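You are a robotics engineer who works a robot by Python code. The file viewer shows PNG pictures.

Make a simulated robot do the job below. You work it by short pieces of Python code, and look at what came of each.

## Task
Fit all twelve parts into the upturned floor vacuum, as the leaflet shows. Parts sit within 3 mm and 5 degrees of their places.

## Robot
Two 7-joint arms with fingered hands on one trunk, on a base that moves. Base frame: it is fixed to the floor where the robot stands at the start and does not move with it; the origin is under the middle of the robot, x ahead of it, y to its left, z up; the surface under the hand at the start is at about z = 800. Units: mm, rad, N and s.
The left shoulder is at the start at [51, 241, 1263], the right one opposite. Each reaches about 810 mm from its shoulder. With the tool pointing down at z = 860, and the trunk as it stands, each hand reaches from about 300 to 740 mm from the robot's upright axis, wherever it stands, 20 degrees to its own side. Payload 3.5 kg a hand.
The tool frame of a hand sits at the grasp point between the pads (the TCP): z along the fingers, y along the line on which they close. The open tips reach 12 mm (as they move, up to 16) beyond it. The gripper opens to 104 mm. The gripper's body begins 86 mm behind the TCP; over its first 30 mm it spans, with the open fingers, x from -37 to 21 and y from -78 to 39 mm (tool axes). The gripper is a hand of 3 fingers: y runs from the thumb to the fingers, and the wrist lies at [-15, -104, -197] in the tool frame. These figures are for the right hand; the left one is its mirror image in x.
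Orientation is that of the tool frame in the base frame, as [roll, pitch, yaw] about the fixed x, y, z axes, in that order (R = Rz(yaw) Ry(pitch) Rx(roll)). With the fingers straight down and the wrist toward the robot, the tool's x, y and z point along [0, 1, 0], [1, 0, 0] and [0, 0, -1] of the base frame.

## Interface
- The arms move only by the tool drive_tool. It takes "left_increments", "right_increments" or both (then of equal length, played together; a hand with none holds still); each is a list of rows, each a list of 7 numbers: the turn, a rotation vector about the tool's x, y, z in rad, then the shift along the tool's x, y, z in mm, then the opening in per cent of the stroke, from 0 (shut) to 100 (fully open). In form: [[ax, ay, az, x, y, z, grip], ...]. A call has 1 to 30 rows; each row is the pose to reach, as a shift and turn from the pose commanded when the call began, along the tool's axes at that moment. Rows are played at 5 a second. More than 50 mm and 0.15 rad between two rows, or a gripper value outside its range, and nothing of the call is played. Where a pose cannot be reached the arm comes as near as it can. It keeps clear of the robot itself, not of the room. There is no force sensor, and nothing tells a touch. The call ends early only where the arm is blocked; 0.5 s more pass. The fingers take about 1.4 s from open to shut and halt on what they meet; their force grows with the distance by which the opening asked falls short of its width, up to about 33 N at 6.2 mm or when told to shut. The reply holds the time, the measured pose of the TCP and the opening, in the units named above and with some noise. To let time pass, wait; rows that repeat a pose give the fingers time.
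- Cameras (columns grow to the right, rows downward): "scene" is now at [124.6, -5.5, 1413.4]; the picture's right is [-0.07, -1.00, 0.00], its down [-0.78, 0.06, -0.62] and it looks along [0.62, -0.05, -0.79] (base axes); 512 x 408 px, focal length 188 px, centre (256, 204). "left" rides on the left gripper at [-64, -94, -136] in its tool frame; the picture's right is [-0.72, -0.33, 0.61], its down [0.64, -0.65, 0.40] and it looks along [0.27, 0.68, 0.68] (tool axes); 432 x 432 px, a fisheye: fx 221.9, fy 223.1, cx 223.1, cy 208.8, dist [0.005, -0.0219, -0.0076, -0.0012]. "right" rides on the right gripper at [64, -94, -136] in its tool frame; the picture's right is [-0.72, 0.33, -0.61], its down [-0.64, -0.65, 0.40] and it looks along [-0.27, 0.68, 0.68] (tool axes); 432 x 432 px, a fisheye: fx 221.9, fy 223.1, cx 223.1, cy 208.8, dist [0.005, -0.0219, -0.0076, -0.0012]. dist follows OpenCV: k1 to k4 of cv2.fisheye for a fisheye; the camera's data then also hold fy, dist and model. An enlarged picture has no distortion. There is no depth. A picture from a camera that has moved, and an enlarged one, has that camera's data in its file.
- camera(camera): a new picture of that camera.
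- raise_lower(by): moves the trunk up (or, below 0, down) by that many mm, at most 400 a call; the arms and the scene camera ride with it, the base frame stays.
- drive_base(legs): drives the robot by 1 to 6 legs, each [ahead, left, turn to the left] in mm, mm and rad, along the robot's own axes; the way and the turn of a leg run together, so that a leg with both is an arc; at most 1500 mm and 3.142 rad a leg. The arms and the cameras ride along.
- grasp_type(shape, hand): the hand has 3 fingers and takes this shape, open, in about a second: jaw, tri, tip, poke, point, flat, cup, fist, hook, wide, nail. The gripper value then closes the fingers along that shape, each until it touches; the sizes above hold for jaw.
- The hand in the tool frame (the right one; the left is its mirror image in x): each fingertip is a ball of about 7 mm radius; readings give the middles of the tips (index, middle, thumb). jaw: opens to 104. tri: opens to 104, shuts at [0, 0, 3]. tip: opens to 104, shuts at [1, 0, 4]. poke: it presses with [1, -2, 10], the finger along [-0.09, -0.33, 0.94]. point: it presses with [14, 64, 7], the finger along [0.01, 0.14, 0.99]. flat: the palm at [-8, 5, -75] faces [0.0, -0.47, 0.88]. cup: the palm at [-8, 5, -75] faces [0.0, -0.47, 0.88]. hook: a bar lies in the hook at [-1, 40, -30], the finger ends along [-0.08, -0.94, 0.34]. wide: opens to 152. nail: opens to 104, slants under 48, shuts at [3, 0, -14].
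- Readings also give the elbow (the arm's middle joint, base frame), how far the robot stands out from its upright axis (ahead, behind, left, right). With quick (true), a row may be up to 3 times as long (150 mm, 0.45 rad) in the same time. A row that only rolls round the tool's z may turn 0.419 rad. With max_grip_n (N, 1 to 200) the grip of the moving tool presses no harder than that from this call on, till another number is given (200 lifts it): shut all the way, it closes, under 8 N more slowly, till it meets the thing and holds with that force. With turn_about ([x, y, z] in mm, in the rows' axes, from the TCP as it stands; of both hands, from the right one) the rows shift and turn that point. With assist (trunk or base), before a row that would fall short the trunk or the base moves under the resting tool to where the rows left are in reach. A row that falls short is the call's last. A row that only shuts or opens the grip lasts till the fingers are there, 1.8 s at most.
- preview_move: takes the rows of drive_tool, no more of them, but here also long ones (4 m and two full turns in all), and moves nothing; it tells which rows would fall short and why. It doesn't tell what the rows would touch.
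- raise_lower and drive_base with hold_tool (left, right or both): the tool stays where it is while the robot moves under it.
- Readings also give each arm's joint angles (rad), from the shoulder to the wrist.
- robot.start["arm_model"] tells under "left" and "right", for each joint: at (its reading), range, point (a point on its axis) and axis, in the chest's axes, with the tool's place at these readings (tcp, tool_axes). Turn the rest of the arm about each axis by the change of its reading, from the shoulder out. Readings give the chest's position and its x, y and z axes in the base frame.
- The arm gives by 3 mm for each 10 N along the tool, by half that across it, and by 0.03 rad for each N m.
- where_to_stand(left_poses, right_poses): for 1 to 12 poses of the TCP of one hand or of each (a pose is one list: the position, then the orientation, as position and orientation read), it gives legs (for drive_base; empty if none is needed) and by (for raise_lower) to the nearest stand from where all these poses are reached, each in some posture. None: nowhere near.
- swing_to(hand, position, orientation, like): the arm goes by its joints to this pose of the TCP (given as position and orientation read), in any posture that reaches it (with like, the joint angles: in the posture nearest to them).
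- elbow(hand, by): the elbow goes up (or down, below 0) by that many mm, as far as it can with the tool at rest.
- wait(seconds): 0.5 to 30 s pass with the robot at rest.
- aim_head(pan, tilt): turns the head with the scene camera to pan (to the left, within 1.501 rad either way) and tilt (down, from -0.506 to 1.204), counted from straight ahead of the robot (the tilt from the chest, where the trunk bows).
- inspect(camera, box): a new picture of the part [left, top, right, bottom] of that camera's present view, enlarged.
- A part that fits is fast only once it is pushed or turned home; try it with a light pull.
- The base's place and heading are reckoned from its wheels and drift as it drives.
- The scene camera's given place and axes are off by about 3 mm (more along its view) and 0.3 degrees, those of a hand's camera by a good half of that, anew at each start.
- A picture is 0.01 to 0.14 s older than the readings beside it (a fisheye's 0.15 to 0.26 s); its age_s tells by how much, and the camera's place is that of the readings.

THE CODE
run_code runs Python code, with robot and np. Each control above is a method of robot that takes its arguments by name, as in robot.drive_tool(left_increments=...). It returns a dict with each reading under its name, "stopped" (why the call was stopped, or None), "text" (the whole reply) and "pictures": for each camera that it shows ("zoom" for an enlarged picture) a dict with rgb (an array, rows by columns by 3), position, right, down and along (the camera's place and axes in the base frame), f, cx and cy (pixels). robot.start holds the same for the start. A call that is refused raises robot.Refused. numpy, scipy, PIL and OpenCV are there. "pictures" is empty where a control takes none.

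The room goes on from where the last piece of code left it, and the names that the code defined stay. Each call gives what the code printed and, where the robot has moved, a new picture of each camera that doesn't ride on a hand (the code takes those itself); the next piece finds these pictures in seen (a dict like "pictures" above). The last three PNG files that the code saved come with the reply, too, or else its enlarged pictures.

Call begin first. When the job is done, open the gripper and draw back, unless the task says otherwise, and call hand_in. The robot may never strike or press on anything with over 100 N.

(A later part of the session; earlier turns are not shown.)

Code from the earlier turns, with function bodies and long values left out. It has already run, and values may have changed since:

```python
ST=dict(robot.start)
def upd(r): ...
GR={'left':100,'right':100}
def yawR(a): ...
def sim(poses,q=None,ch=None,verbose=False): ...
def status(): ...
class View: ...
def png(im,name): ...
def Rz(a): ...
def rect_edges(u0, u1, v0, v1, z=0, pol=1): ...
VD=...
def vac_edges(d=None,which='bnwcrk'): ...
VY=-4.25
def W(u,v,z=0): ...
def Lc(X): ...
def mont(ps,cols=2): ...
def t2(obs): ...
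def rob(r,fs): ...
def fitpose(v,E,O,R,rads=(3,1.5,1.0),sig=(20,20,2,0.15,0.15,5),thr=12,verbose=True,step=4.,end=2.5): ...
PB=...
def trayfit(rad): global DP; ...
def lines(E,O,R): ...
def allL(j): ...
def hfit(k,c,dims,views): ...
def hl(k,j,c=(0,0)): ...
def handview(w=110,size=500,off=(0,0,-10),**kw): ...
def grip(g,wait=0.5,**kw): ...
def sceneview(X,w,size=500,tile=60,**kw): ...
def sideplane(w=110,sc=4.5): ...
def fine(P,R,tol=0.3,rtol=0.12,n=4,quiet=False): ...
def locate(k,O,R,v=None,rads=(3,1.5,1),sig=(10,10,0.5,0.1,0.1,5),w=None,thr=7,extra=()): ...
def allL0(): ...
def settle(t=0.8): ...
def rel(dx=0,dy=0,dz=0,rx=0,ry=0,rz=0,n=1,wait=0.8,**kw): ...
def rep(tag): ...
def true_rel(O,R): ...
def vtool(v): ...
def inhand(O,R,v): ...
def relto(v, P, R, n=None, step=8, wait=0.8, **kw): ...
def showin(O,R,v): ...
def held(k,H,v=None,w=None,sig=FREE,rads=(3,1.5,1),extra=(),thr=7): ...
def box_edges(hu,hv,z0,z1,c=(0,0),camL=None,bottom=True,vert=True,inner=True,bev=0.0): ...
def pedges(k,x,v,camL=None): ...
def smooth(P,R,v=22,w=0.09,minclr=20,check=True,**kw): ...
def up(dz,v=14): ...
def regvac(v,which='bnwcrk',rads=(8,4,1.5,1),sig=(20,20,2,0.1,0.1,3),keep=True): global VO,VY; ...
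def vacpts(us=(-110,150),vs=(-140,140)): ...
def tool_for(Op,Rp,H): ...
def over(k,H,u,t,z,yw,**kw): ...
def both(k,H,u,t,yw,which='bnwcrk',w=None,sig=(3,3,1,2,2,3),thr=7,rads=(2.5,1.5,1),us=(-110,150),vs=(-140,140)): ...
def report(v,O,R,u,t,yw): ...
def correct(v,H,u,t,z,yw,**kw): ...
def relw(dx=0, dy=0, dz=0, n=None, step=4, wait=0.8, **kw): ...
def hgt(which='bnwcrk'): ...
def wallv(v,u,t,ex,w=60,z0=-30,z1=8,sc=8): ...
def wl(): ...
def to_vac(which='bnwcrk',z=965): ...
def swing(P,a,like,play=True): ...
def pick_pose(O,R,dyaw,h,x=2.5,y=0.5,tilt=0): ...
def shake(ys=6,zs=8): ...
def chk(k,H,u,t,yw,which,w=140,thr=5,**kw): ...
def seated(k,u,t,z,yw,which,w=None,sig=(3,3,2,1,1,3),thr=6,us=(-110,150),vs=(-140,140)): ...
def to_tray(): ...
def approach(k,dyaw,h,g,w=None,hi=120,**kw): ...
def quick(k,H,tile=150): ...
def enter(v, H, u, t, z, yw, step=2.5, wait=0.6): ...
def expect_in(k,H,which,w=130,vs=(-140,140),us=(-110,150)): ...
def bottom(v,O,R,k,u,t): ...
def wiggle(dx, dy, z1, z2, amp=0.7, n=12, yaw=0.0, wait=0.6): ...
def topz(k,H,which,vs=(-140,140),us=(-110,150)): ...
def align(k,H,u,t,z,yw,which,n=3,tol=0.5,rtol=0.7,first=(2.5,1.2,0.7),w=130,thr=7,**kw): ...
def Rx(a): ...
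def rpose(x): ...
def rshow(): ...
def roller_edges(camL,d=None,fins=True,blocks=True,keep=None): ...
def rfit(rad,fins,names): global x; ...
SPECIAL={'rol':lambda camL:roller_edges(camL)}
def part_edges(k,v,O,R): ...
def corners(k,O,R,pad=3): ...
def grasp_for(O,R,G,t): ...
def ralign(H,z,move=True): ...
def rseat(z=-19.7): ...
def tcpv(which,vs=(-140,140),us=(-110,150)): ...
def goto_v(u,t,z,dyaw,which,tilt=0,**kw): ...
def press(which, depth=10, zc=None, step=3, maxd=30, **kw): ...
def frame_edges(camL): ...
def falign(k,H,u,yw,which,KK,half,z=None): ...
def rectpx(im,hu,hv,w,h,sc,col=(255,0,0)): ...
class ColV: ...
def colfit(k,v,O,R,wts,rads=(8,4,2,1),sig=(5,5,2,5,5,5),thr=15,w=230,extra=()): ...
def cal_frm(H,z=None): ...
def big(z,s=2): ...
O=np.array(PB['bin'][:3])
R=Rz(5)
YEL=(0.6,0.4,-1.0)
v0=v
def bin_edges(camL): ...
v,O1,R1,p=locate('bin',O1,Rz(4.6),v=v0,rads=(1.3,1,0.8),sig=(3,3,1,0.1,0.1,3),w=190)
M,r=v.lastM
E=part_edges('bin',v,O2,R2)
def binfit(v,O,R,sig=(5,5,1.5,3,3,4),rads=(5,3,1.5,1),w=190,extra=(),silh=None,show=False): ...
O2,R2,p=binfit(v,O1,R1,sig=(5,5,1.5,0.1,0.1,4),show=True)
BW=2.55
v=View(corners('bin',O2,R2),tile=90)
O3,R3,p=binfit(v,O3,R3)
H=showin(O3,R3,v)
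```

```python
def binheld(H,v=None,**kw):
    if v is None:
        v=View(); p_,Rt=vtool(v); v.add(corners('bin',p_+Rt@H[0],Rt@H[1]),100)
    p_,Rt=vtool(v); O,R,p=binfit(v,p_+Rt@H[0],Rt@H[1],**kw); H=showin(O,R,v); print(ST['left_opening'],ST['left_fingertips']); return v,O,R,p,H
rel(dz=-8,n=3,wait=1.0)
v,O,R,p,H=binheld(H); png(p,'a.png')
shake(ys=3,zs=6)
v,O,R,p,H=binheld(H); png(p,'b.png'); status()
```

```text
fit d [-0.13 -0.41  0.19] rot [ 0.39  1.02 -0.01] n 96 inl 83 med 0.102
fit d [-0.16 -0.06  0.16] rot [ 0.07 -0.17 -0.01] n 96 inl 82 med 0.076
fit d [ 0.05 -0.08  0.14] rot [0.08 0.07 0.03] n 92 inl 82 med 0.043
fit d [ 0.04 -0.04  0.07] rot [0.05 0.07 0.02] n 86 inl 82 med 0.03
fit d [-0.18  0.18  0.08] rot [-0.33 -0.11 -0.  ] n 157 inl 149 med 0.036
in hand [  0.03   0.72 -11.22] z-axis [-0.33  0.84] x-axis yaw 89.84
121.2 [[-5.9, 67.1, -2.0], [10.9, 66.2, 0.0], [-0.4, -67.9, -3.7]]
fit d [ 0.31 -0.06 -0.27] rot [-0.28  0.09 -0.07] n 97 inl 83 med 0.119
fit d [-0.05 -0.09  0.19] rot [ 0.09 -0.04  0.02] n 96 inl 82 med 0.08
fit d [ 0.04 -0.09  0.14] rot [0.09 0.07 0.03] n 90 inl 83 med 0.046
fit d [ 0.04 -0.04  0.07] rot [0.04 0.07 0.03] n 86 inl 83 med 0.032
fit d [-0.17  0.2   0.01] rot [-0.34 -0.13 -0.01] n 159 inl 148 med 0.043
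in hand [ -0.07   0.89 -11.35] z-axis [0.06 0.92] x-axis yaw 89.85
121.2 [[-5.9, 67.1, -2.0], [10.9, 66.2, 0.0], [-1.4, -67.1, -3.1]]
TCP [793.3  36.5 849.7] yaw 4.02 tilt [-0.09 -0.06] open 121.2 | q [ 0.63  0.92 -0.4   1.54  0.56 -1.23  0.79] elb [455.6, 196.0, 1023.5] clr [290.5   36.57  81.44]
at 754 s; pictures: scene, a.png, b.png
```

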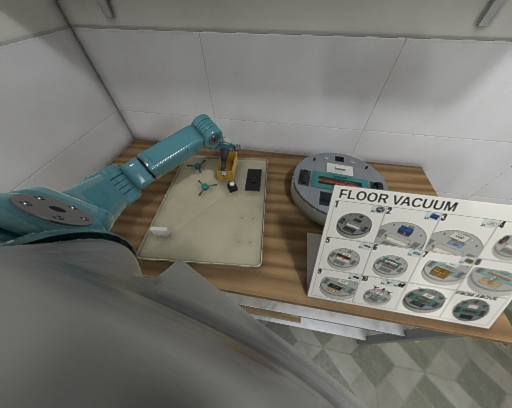

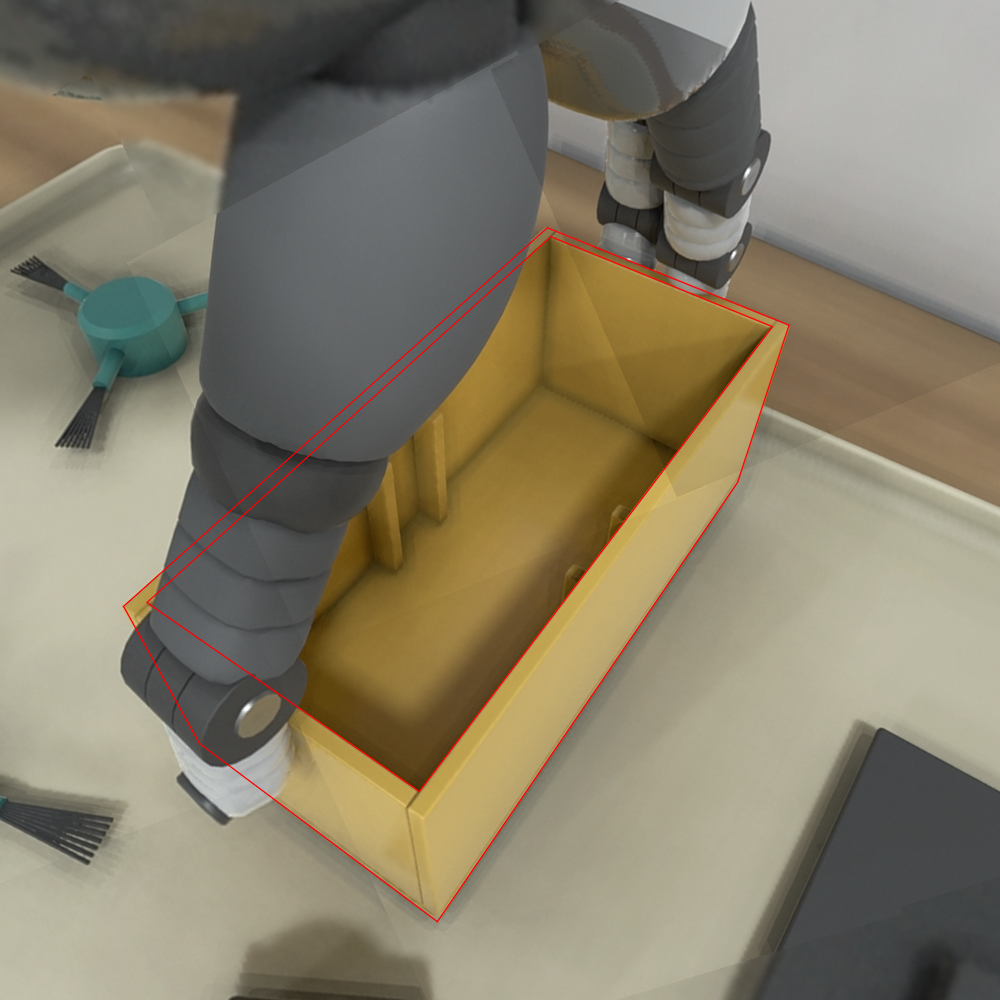

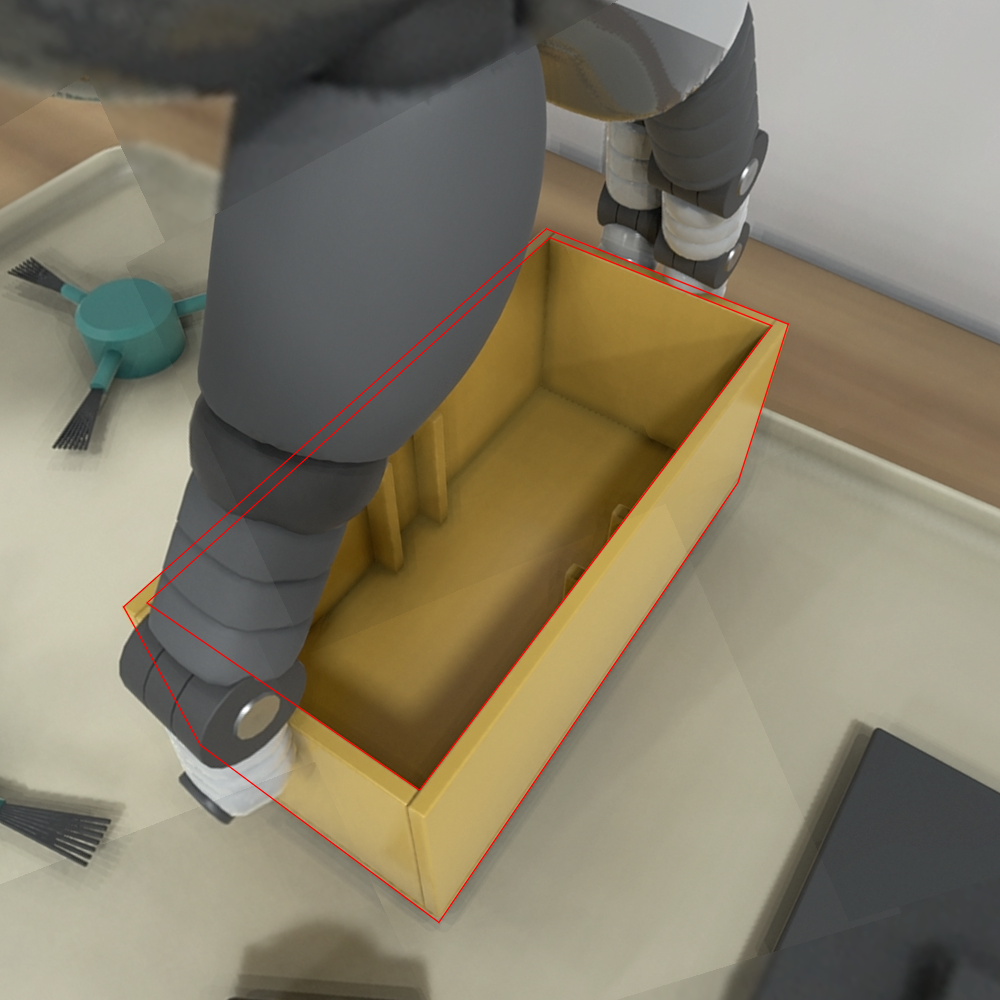

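```python
up(125,v=20)
v=to_vac('nwc',z=975)
v,O,R,p,H=binheld(H); png(p,'a.png')
UN=(VD['nu0']+VD['nu1'])/2
P1=tool_for(W(UN,0,112),Rz(VY-90),H); P2=tool_for(W(UN,0,10),Rz(VY-90),H)
print(sim([P1,P2],verbose=True))
```

```text
TCP [794.   36.3 975.4] yaw 4.02 tilt [-0.09 -0.06] open 121.4 | q [ 0.85  0.98 -0.35  1.66  0.68 -1.53  0.72] elb [481.2, 197.1, 1065.7] clr [284.91 161.46  82.24]
TCP [619.  155.6 974.4] yaw -14.6 tilt [0.13 0.14] open 121.2 | q [-0.34  0.89  0.96  2.22  1.08 -1.55  0.21] elb [306.0, 286.9, 1019.1] clr [364.11 159.51 259.11]
base [84.2, -150.0, -1.048] None
TCP [ 699.7 -198.2  973. ] yaw -49.03 tilt [ 0.1  -0.03] open 121.2 | q [-0.34  0.89  0.96  2.22  1.08 -1.55  0.21] elb [516.3, 87.0, 1018.0] clr [110.48 159.88 197.97]
fit d [ 0.08  1.18 -0.46] rot [ 0.03 -0.03 -0.03] n 183 inl 179 med 0.062
vac [ 723.01 -376.28  873.52] -5.95
fit d [-0.68  0.43 -0.6 ] rot [-0.11  0.36  0.09] n 86 inl 71 med 0.093
fit d [-0.08  0.07  0.12] rot [-0.1  -0.08 -0.01] n 84 inl 74 med 0.065
fit d [-0.07  0.03  0.13] rot [-0.02 -0.05  0.01] n 76 inl 74 med 0.05
fit d [-0.03 -0.01  0.04] rot [ 0.03 -0.02  0.01] n 75 inl 74 med 0.044
fit d [ 0.69 -0.3  -0.66] rot [-0.24  0.15  0.02] n 159 inl 133 med 0.037
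in hand [ -0.05   0.61 -10.38] z-axis [0.62 0.82] x-axis yaw 89.74
121.2 [[-5.7, 66.3, -2.0], [11.2, 65.1, 0.0], [-0.3, -68.2, -2.5]]
  [ 643.36 -367.52  975.6 ] [ 0.51  1.34 -0.23  1.94  1.55 -1.13 -0.24] elb [ 610.21    6.23 1117.83] [ 59.38 160.75 214.39]
  [ 643.36 -367.52  873.6 ] [ 0.33  1.25 -0.3   1.86  1.42 -0.92 -0.33] elb [ 598.96    8.63 1082.06] [ 62.51  58.74 214.74]
(array([ 0.33,  1.25, -0.3 ,  1.86,  1.42, -0.92, -0.33]), array([ 44.79,  58.74, 206.62,   0.31]), np.float64(0.1597581278125386))
at 764 s; pictures: scene, a.png
```

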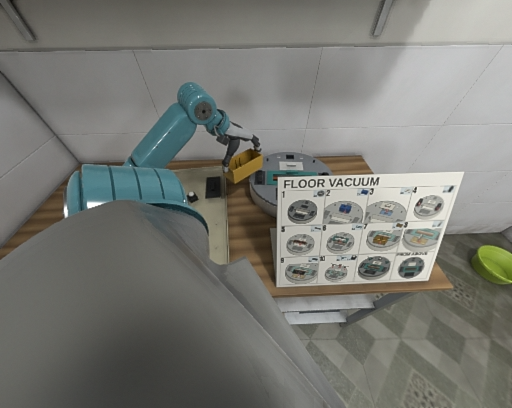

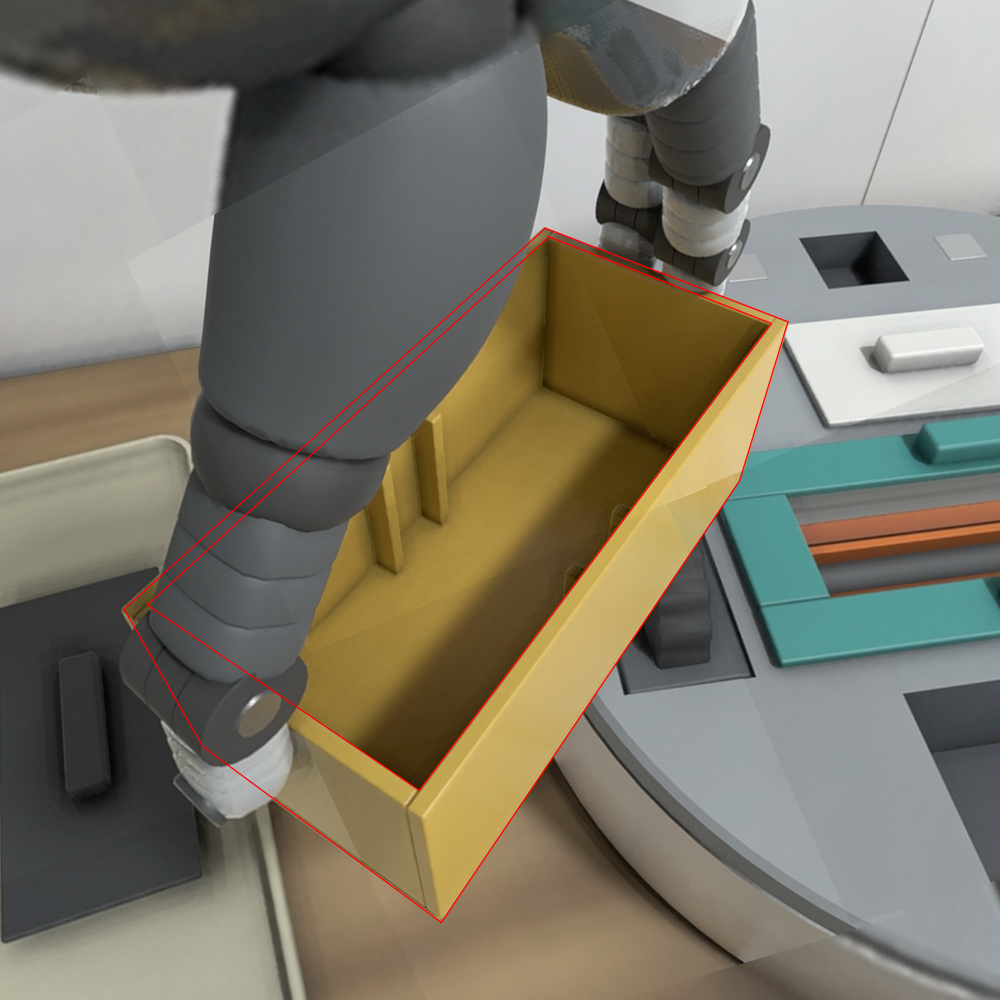

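```python
smooth([690,-330,975],-96); smooth(*P1); settle()
v=View(vacpts(),tile=130); regvac(v,'nwc',rads=(4,1.5,1))
over('bin',H,UN,0,62,-90); settle()
def bal(H,z=None,which='nwc',**kw):
    v=View(); p_,Rt=vtool(v); v.add(corners('bin',p_+Rt@H[0],Rt@H[1]),100); v.add(vacpts(),130); regvac(v,which,rads=(3,1.5,1))
    v,O,R,p,H=binheld(H,v=v,extra=[(lines(vac_edges(),*v.vac),(0,255,0))],w=230,**kw); e,er=report(v,O,R,UN,0,-90)
    print('bottom',v.vac[1].T@(O+R@[0,0,-49]-v.vac[0])-[UN,0,0])
    if z is not None: correct(v,H,UN,0,z,-90,wait=0.6)
    return v,p,H
v,p,H=bal(H); png(p,'a.png')
```

```text
TCP [ 689.2 -330.   976.5] yaw -96.25 tilt [0.02 0.2 ] open 121.2 | q [ 0.25  1.42  0.01  1.79  1.71 -1.13 -0.45] elb [606.4, 24.4, 1136.7] clr [109.08 161.11 168.03]
TCP [ 642.8 -368.1  975.7] yaw -96.08 tilt [ 0.37 -0.88] open 121.1 | q [ 0.48  1.31 -0.17  1.93  1.53 -1.16 -0.24] elb [609.2, 4.6, 1109.7] clr [ 59.17 159.57 213.78]
fit d [ 0.93 -1.65 -0.11] rot [0.02 0.13 0.1 ] n 135 inl 118 med 0.051
vac [ 723.94 -377.93  873.87] -5.85
TCP [ 645.1 -367.4  925. ] yaw -95.97 tilt [ 0.82 -0.98] open 119.8 | q [ 0.37  1.27 -0.2   1.91  1.46 -1.05 -0.28] elb [603.6, 5.9, 1094.7] clr [ 45.43 109.51 214.15]
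fit d [-1.02  0.3   0.63] rot [-0.05 -0.07 -0.17] n 135 inl 121 med 0.039
vac [ 722.92 -377.62  874.62] -6.02
fit d [-0.09  0.41 -0.64] rot [-0.53 -1.07  0.01] n 95 inl 85 med 0.027
fit d [ 0.01 -0.07  0.25] rot [0.18 0.06 0.04] n 92 inl 85 med 0.018
fit d [ 0.01 -0.01  0.12] rot [0.06 0.03 0.01] n 87 inl 86 med 0.019
fit d [ 0.07  0.17 -0.18] rot [-0.31  0.05 -0.06] n 87 inl 87 med 0.019
fit d [-0.03 -0.22  0.58] rot [0.64 0.11 0.12] n 149 inl 140 med 0.027
in hand [ -0.11   0.34 -10.51] z-axis [-0.19  0.95] x-axis yaw 89.62
119.9 [[-6.0, 66.3, -1.9], [11.2, 65.1, 0.0], [-1.2, -67.3, -3.3]]
>>> part offset (u,v) and top height [ 1.85  1.87 62.05] rot [ 0.1  -1.12  0.23]
bottom [ 2.81  1.95 13.06]
at 773 s; pictures: scene, a.png
```

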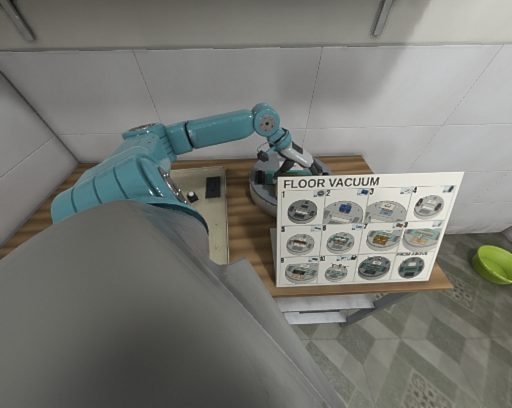

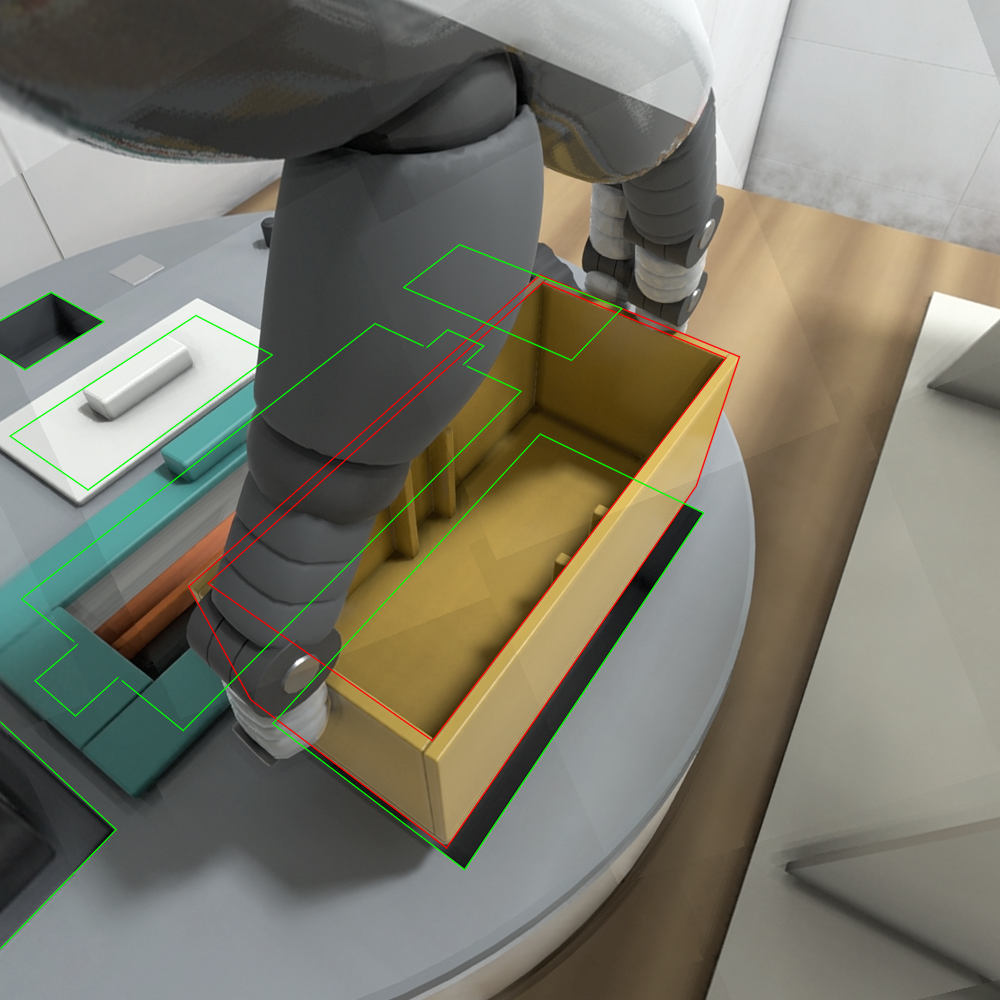

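```python
correct(v,H,UN,0,54,-90,wait=0.6,n=3)
v,p,H=bal(H); png(p,'a.png'); status()
```

```text
rel [-2.18  1.77  8.04] [-0.11 -1.12  0.21]
fit d [-0.08  0.23 -0.01] rot [-0.01 -0.01  0.02] n 129 inl 114 med 0.024
vac [ 722.84 -377.39  873.97] -6.0
fit d [-0.18 -0.21  0.21] rot [ 0.35 -0.27 -0.27] n 97 inl 86 med 0.03
fit d [0.07 0.13 0.06] rot [-0.16  0.1  -0.03] n 97 inl 89 med 0.036
fit d [-0.01 -0.02  0.07] rot [0.03 0.   0.01] n 91 inl 89 med 0.025
fit d [-0.04 -0.06  0.03] rot [ 0.08 -0.04  0.02] n 91 inl 88 med 0.02
fit d [0.07 0.06 0.09] rot [0.03 0.12 0.02] n 157 inl 148 med 0.055
in hand [ -0.19   0.44 -10.96] z-axis [-0.24  1.28] x-axis yaw 89.87
120.6 [[-6.0, 66.3, -1.9], [11.2, 65.1, 0.0], [-1.2, -67.3, -3.3]]
>>> part offset (u,v) and top height [ 0.36 -0.4  54.51] rot [ 0.47 -0.38 -0.02]
bottom [0.69 0.   5.52]
TCP [ 643.2 -369.8  917.4] yaw -96.19 tilt [ 0.02 -0.9 ] open 120.6 | q [ 0.37  1.25 -0.21  1.9   1.46 -1.05 -0.29] elb [601.4, 5.4, 1087.2] clr [ 45.82 101.62 213.31]
at 774 s; pictures: scene, a.png
```

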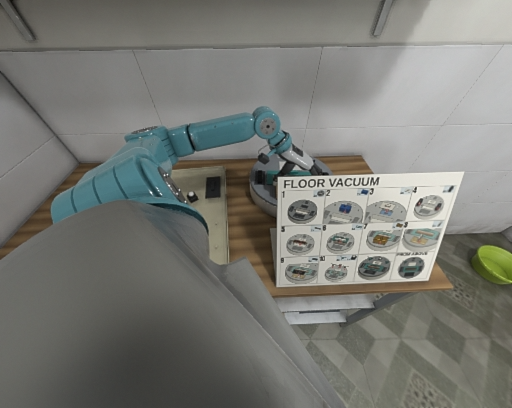

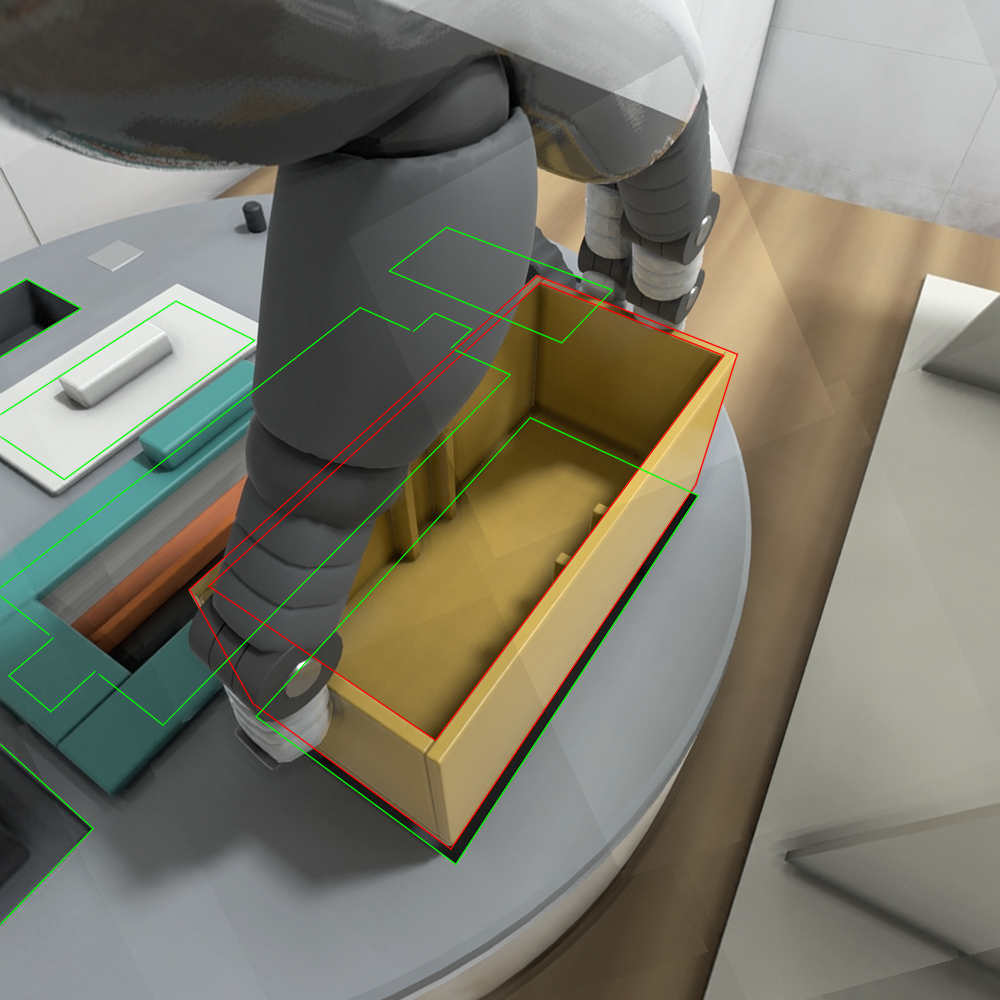

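```python
wiggle(-0.7,0,4,10.5,amp=0.6,n=12,yaw=0.3)
v,p,H=bal(H,silh=38); png(p,'a.png'); status()
```

```text
fit d [-0.2  -0.59 -0.06] rot [-0.04 -0.05  0.03] n 127 inl 114 med 0.032
vac [ 722.63 -377.98  873.93] -5.98
fit d [ 0.06  0.24 -0.33] rot [-0.16 -0.08 -0.25] n 41 inl 32 med 0.111
fit d [-0.03  0.04  0.12] rot [-0.01  0.01  0.04] n 40 inl 31 med 0.054
fit d [-0.04  0.03  0.11] rot [ 0.03 -0.01  0.05] n 34 inl 32 med 0.018
fit d [-0.   -0.01  0.  ] rot [ 0.01 -0.    0.  ] n 34 inl 32 med 0.02
fit d [-0.18  0.09  0.87] rot [0.73 0.02 0.24] n 108 inl 98 med 0.085
in hand [ -0.43   0.07 -11.75] z-axis [-0.24  1.88] x-axis yaw 89.77
120.6 [[-6.0, 66.3, -1.9], [11.2, 65.1, 0.0], [-0.7, -67.7, -2.4]]
>>> part offset (u,v) and top height [-0.13 -0.4  45.27] rot [ 0.95  0.1  -0.21]
bottom [-0.22  0.41 -3.73]
TCP [ 643.9 -370.4  906.4] yaw -96.41 tilt [-0.39 -0.91] open 120.6 | q [ 0.36  1.24 -0.22  1.88  1.46 -1.04 -0.31] elb [602.0, 5.1, 1083.9] clr [ 48.96  90.96 212.01]
at 778 s; pictures: scene, a.png
```

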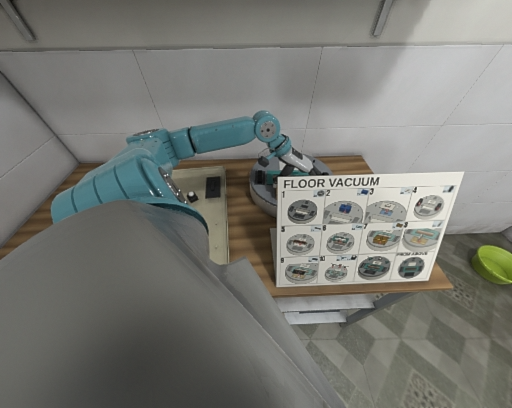

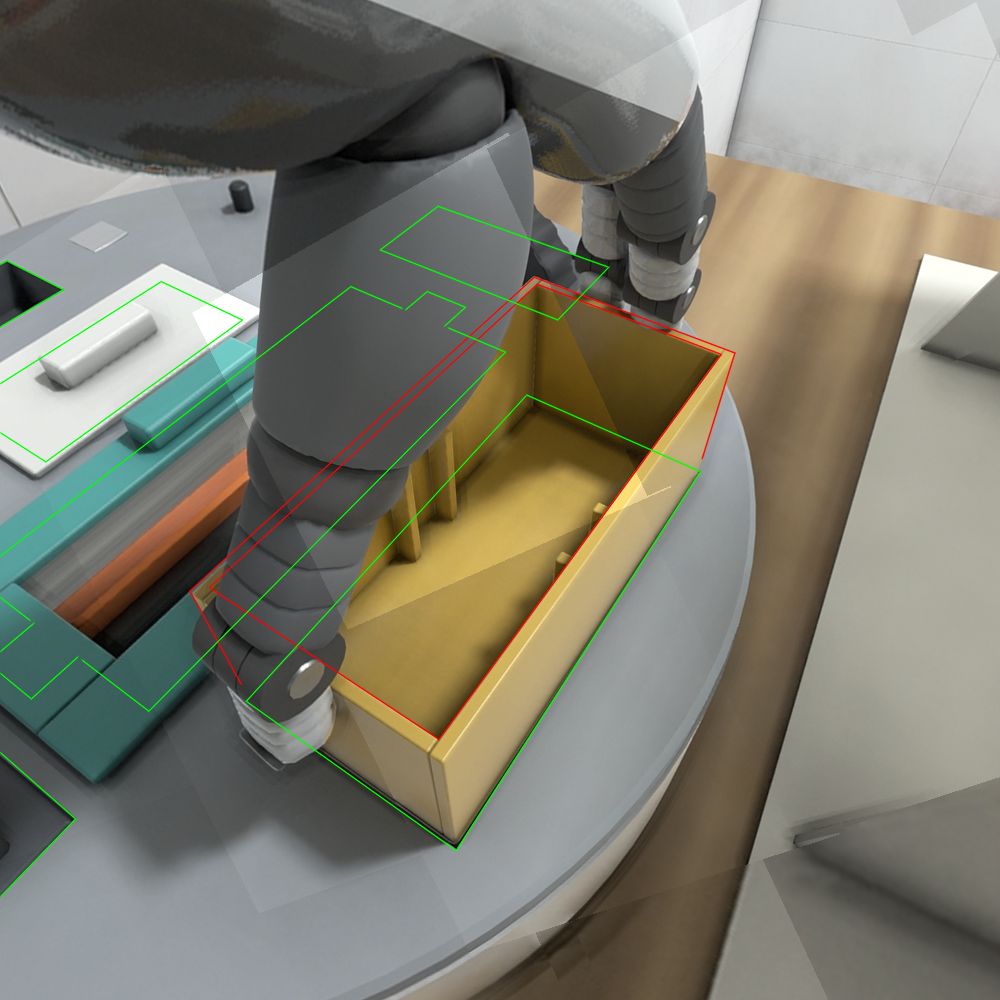

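```python
rel(rx=0.6,wait=0.5)
wiggle(0,0,1,12,amp=0.3,n=12,yaw=0.0)
v,p,H=bal(H,silh=28); png(p,'a.png'); status()
```

```text
fit d [-0.34 -0.12 -1.11] rot [-0.    0.   -0.15] n 123 inl 110 med 0.038
vac [ 722.29 -378.1   872.87] -6.12
fit d [-0.04 -0.19 -0.86] rot [-0.8  -0.71 -0.39] n 39 inl 29 med 0.143
fit d [0.01 0.04 0.09] rot [-0.04  0.02  0.03] n 38 inl 32 med 0.053
fit d [-0.07  0.03  0.13] rot [ 0.04 -0.03  0.07] n 32 inl 32 med 0.027
fit d [-0.02  0.    0.01] rot [ 0.01 -0.    0.01] n 32 inl 32 med 0.027
fit d [ 0.03 -0.16  0.17] rot [0.36 0.2  0.17] n 101 inl 92 med 0.051
in hand [ -0.49   0.35 -11.29] z-axis [-0.82  1.51] x-axis yaw 89.86
121.5 [[-6.8, 65.8, -1.7], [11.2, 65.1, 0.0], [-0.9, -68.1, -2.9]]
>>> part offset (u,v) and top height [-0.55 -0.72 33.17] rot [ 1.15 -0.45 -0.25]
bottom [ -0.16   0.26 -15.82]
TCP [ 641.2 -370.3  894.8] yaw -96.41 tilt [-0.4  -0.45] open 121.5 | q [ 0.35  1.22 -0.24  1.87  1.44 -1.03 -0.32] elb [601.1, 1.7, 1080.0] clr [ 52.52  80.04 212.25]
at 783 s; pictures: scene, a.png
```

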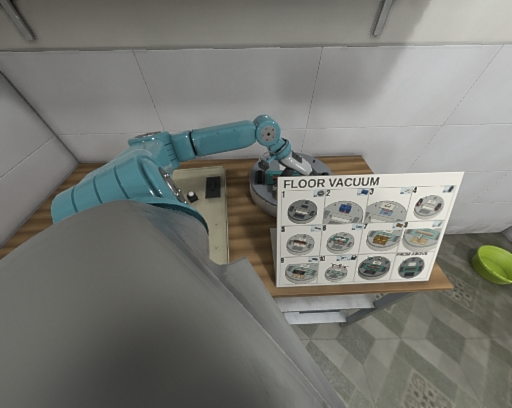

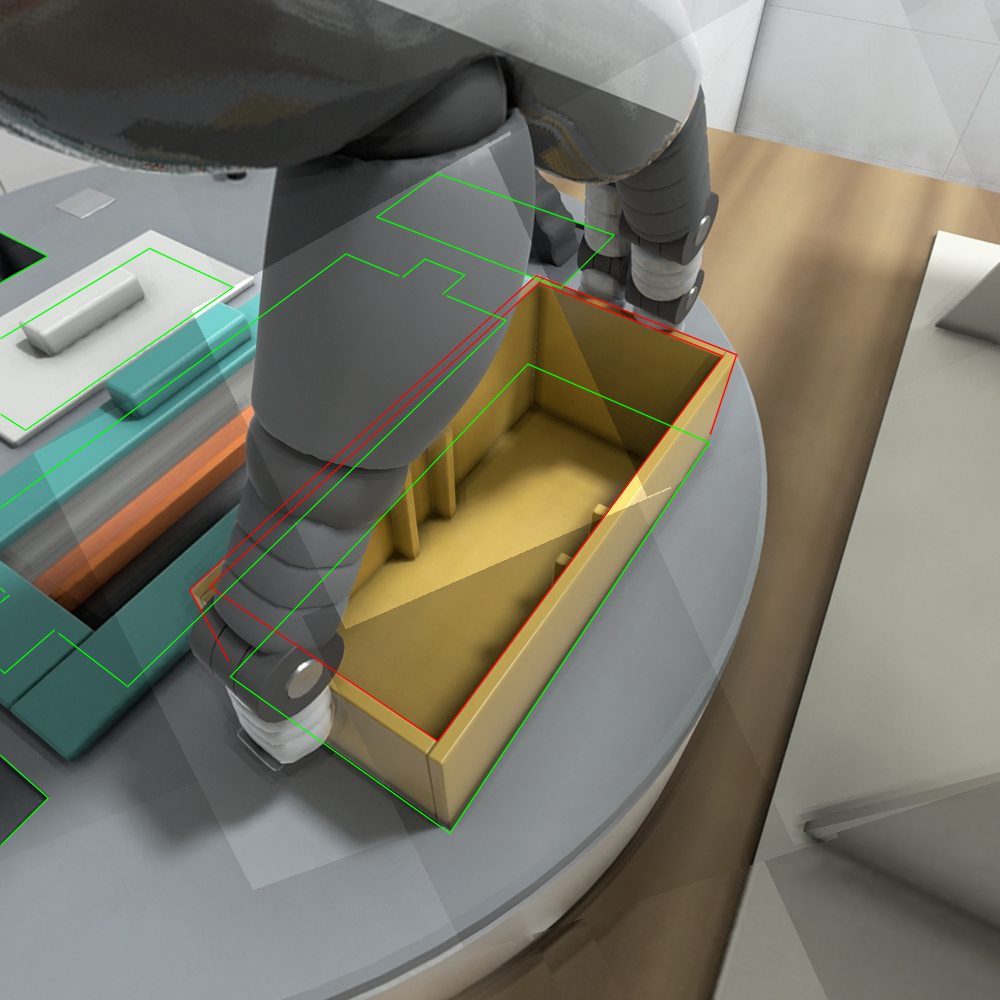

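```python
correct(v,H,UN,0,20,-90,wait=0.6,n=6)
v,p,H=bal(H,silh=15); png(p,'a.png'); status()
```

```text
rel [ 0.54 -0.58 13.17] [-1.16 -0.44 -0.25]
fit d [ 0.26  0.85 -1.22] rot [-0.01  0.04  0.21] n 121 inl 108 med 0.046
vac [ 722.55 -377.25  872.77] -5.91
fit d [-0.03  0.   -0.41] rot [-0.29 -0.02 -0.3 ] n 34 inl 25 med 0.13
fit d [-0.18  0.07  0.31] rot [ 0.15 -0.16  0.21] n 33 inl 27 med 0.051
fit d [-0.2   0.07  0.29] rot [ 0.18 -0.14  0.19] n 28 inl 27 med 0.032
fit d [-0.08  0.02  0.1 ] rot [ 0.08 -0.04  0.07] n 27 inl 27 med 0.024
fit d [ 0.46 -0.12 -0.21] rot [-0.06  0.39 -0.19] n 100 inl 91 med 0.024
in hand [ -0.52   0.32 -11.38] z-axis [-0.79  1.57] x-axis yaw 89.89
121.5 [[-6.8, 65.8, -1.7], [10.0, 64.7, -0.7], [-0.9, -68.1, -2.9]]
>>> part offset (u,v) and top height [ 0.02  0.29 19.94] rot [ 0.16 -0.4   0.23]
bottom [  0.36   0.43 -29.06]
TCP [ 642.9 -369.5  881.1] yaw -95.78 tilt [-0.43 -1.43] open 121.5 | q [ 0.3   1.21 -0.23  1.86  1.43 -0.97 -0.33] elb [597.3, 8.7, 1074.4] clr [ 60.04  64.98 212.28]
at 785 s; pictures: scene, a.png
```

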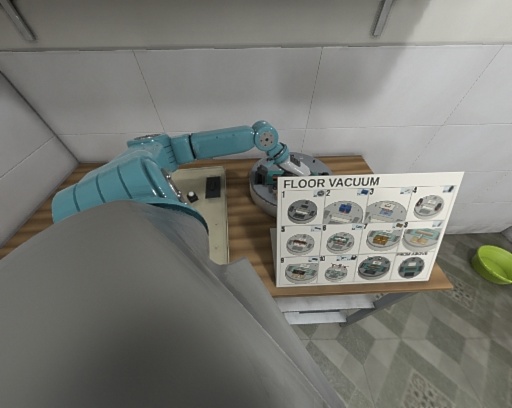

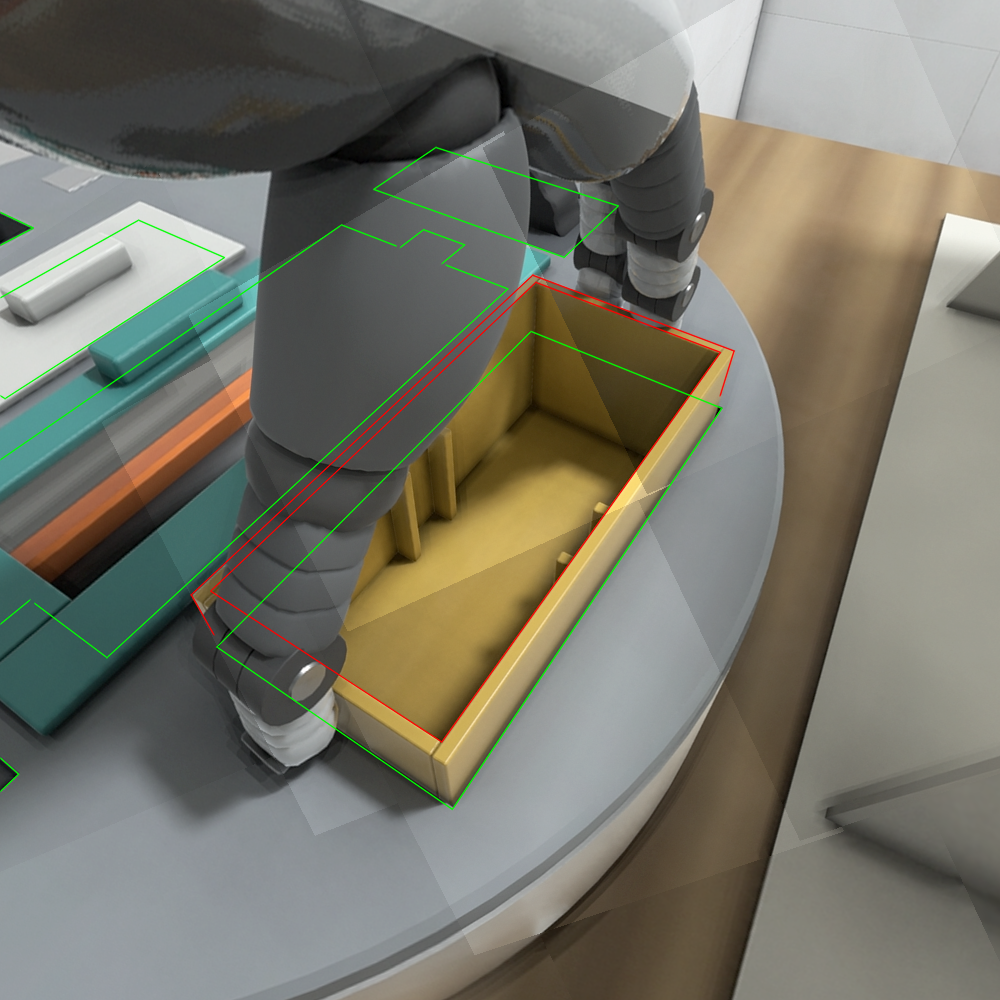

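```python
relw(dz=-1,wait=0.5); grip(85,wait=0.8); relw(dz=35,step=6)
def binseat(z0=0,w=200):
    v=View(); v.add(corners('bin',W(UN,0,z0),Rz(VY-90)),100); v.add(vacpts(),130); Ov,Rv=regvac(v,'wc',rads=(3,1.5,1))
    return v,Ov,Rv
v,Ov,Rv=binseat()
p=v.persp(Ov+Rv@[UN,0,-5],200,1000,gamma=0.8,lines=[(lines(vac_edges(),Ov,Rv),(0,255,0))]); png(p,'a.png')
```

```text
grip 85 open 128.4 [[-6.2, 71.0, -5.1], [11.3, 70.4, -2.7], [-0.7, -72.2, -6.2]]
fit d [-0.34 -0.42 -0.25] rot [-0.03 -0.03 -0.18] n 102 inl 87 med 0.042
vac [ 722.21 -377.67  873.73] -6.09
at 791 s; pictures: scene, a.png
```

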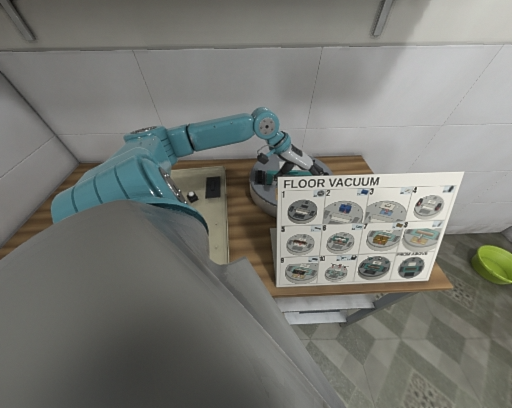

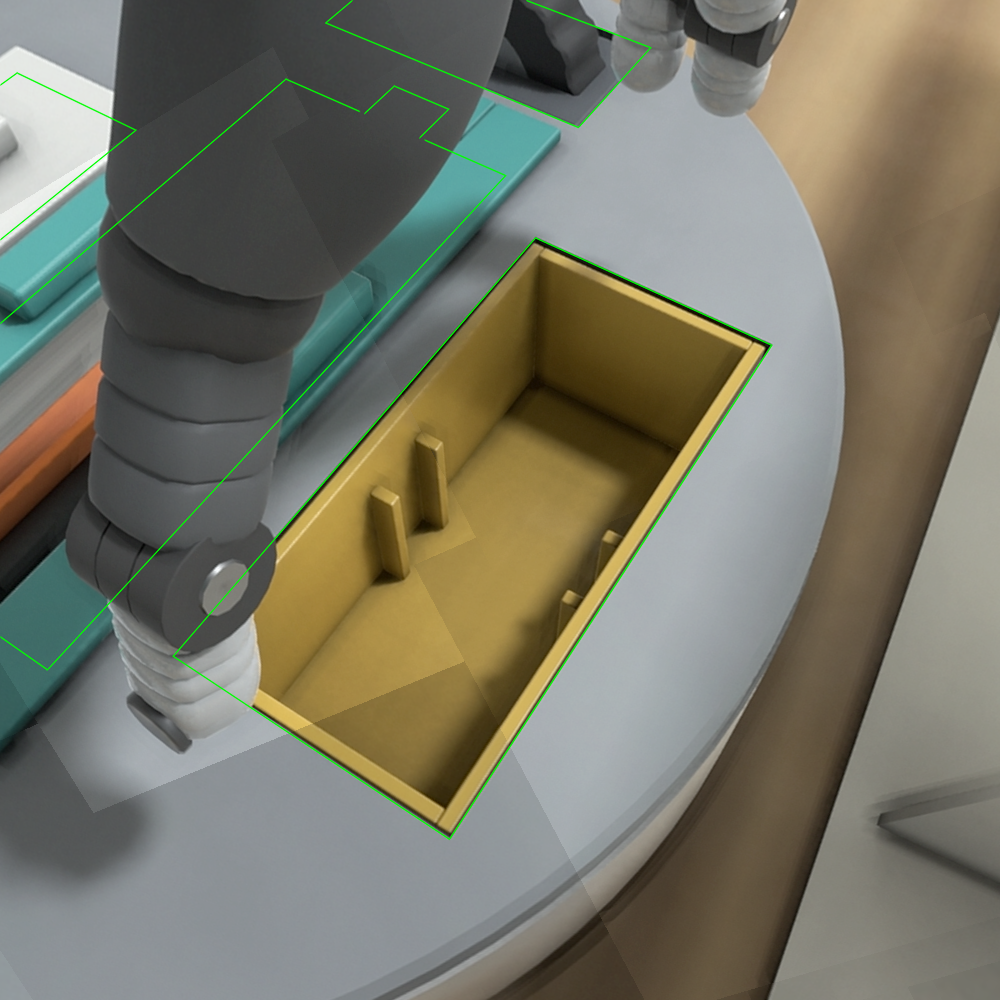

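```python
r=upd(robot.grasp_type(shape='jaw',hand='left')); GR['left']=100; grip(4,max_grip_n=8)
print(sim([(W(UN-3,0,-38),yawR(VY-90))],verbose=True))
goto_v(UN-3,0,-15,-90,'nwc',step=6)
v,t=tcpv('nwc'); p=v.persp(v.vac[0]+v.vac[1]@[UN,0,-5],200,1000,gamma=0.8); png(p,'a.png'); status()
```

```text
grip 4 open 3.9 [[-5.8, 9.2, 4.1], [11.5, 8.9, 3.9], [0.1, -9.6, 4.0]]
  [ 639.39 -368.84  835.98] [ 0.29  1.14 -0.29  1.81  1.35 -0.93 -0.37] elb [ 588.72    1.86 1051.83] [ 77.27  21.98 217.36]
(array([ 0.29,  1.14, -0.29,  1.81,  1.35, -0.93, -0.37]), array([ 52.59,  21.98, 212.11,   0.64]), np.float64(0.00194671895373264))
TCP in vac [-79.64   0.29  42.47] vac [ 722.08 -377.62] -6.1 3.9 [[-5.8, 9.2, 4.1], [11.5, 8.9, 3.9], [0.1, -9.6, 4.0]]
rel [-2.96 -1.23 57.5 ] [1.47 0.72 0.12]
TCP in vac [-83.31   0.15 -14.93] vac [ 721.95 -377.65] -6.08 3.9 [[-5.8, 9.2, 4.1], [11.5, 8.9, 3.9], [0.1, -9.6, 4.0]]
TCP [ 639.3 -369.3  858.7] yaw -95.96 tilt [-0.   -0.03] open 3.9 | q [ 0.31  1.18 -0.27  1.84  1.36 -0.97 -0.33] elb [595.0, 2.8, 1065.5] clr [ 66.5  43.1 217.4]
at 798 s; pictures: scene, a.png
```

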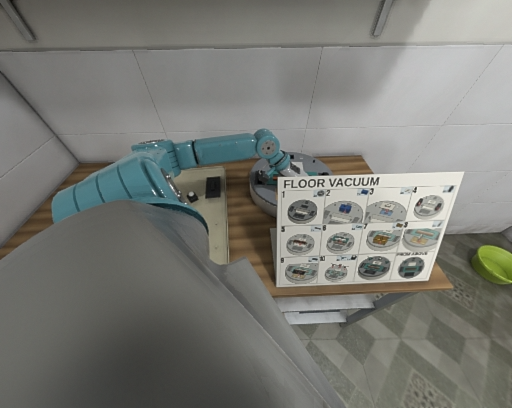

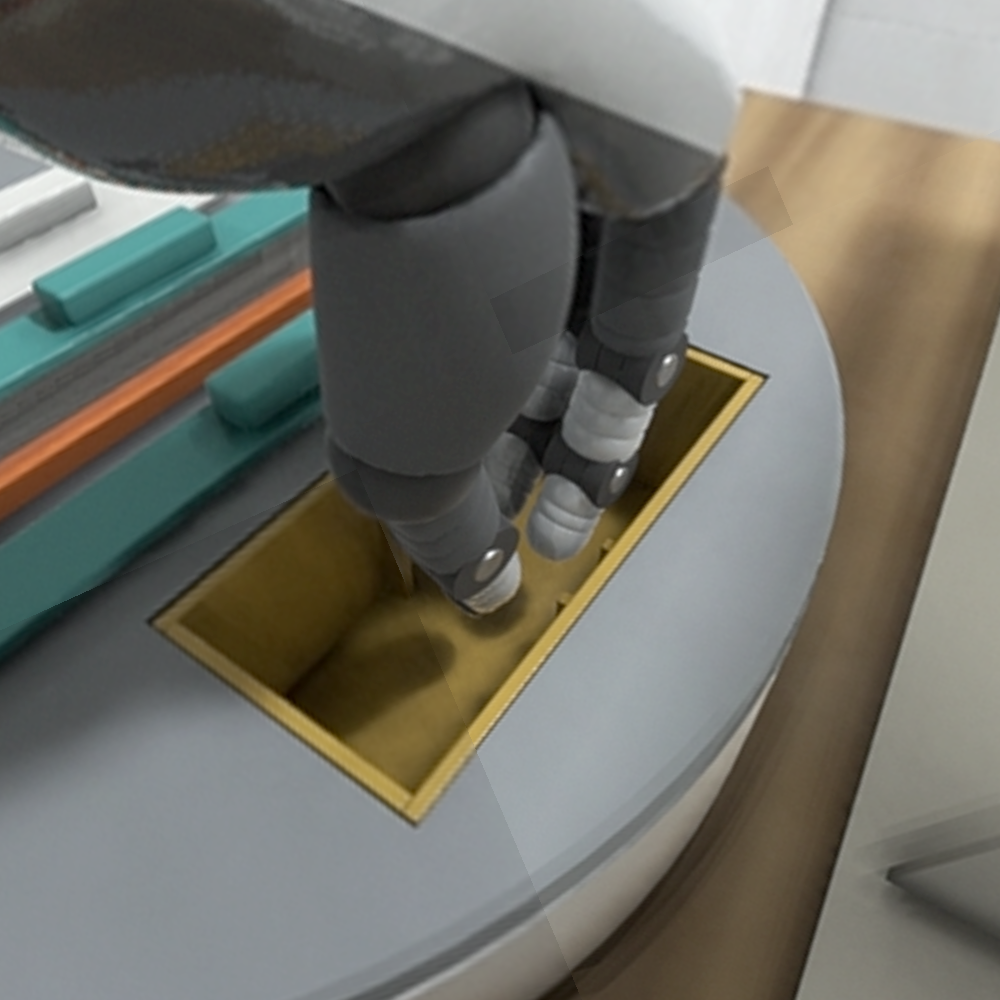

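```python
relw(dz=-15,step=4,wait=0.5)
t=press('nwc',depth=8,zc=-35,maxd=20)
relw(dz=75,step=8); grip(60); 
v,Ov,Rv=binseat(); Ov,Rv=regvac(v,'nwc',rads=(1.5,1))
x=PB['bin']; E=[(np.array(a,float),np.array(b,float),n,0) for a,b,n,p in rect_edges(-x[4]+BW,x[4]-BW,-x[5]+BW,x[5]-BW,pol=0)]
O,R=fitpose(v,E,Ov+Rv@[UN,0,-0.5],Rv@Rz(-90),rads=(1.2,0.8),sig=(2,2,2,0.5,0.5,2),thr=7,step=3); report(v,O,R,UN,0,-90)
p=v.persp(Ov+Rv@[UN,0,-5],170,1000,gamma=0.8,lines=[(lines(E,O,R),(255,0,0))]); png(p,'a.png'); vB1=v; OB1=(O,R)
```

```text
TCP in vac [-83.4    0.15 -30.  ] vac [ 722.13 -378.13] -6.0 3.9 [[-5.8, 9.2, 4.1], [11.5, 8.9, 3.9], [0.1, -9.6, 4.0]]
cmd -35.0 TCP in vac [-83.37   0.04 -34.39] vac [ 723.98 -378.22] -5.96 3.9 [[-5.8, 9.2, 4.1], [11.5, 8.9, 3.9], [0.1, -9.6, 4.0]]
cmd -38.0 TCP in vac [-83.17  -0.13 -34.52] vac [ 723.99 -378.19] -5.94 5.2 [[-5.8, 9.2, 4.1], [11.6, 8.9, 3.5], [0.1, -9.6, 4.0]]
cmd -41.0 TCP in vac [-83.19  -0.48 -34.67] vac [ 722.19 -377.23] -5.92 6.4 [[-5.8, 9.2, 4.1], [10.6, 10.1, 3.3], [0.1, -9.6, 4.0]]
cmd -43.4 TCP in vac [-83.23  -0.64 -34.5 ] vac [ 722.08 -377.38] -5.94 4.2 [[-6.0, 8.4, 3.8], [11.0, 9.1, 4.7], [0.1, -9.6, 4.0]]
grip 60 open 60.1 [[-6.4, 38.2, 3.1], [10.7, 38.0, 4.2], [0.3, -38.9, 2.7]]
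fit d [ 1.55  0.06 -0.47] rot [-0.06  0.02  0.18] n 85 inl 73 med 0.04
vac [ 723.76 -377.61  873.51] -5.91
fit d [ 0.01 -0.06 -0.36] rot [-0.04  0.06  0.05] n 165 inl 153 med 0.029
vac [ 723.78 -377.68  873.63] -5.86
fit d [ 0.31 -0.66 -0.96] rot [-0.03  0.14  0.25] n 93 inl 90 med 0.012
>>> part offset (u,v) and top height [ 0.38 -0.62 -1.46] rot [-0.05  0.14  0.25]
at 812 s; pictures: scene, a.png
```

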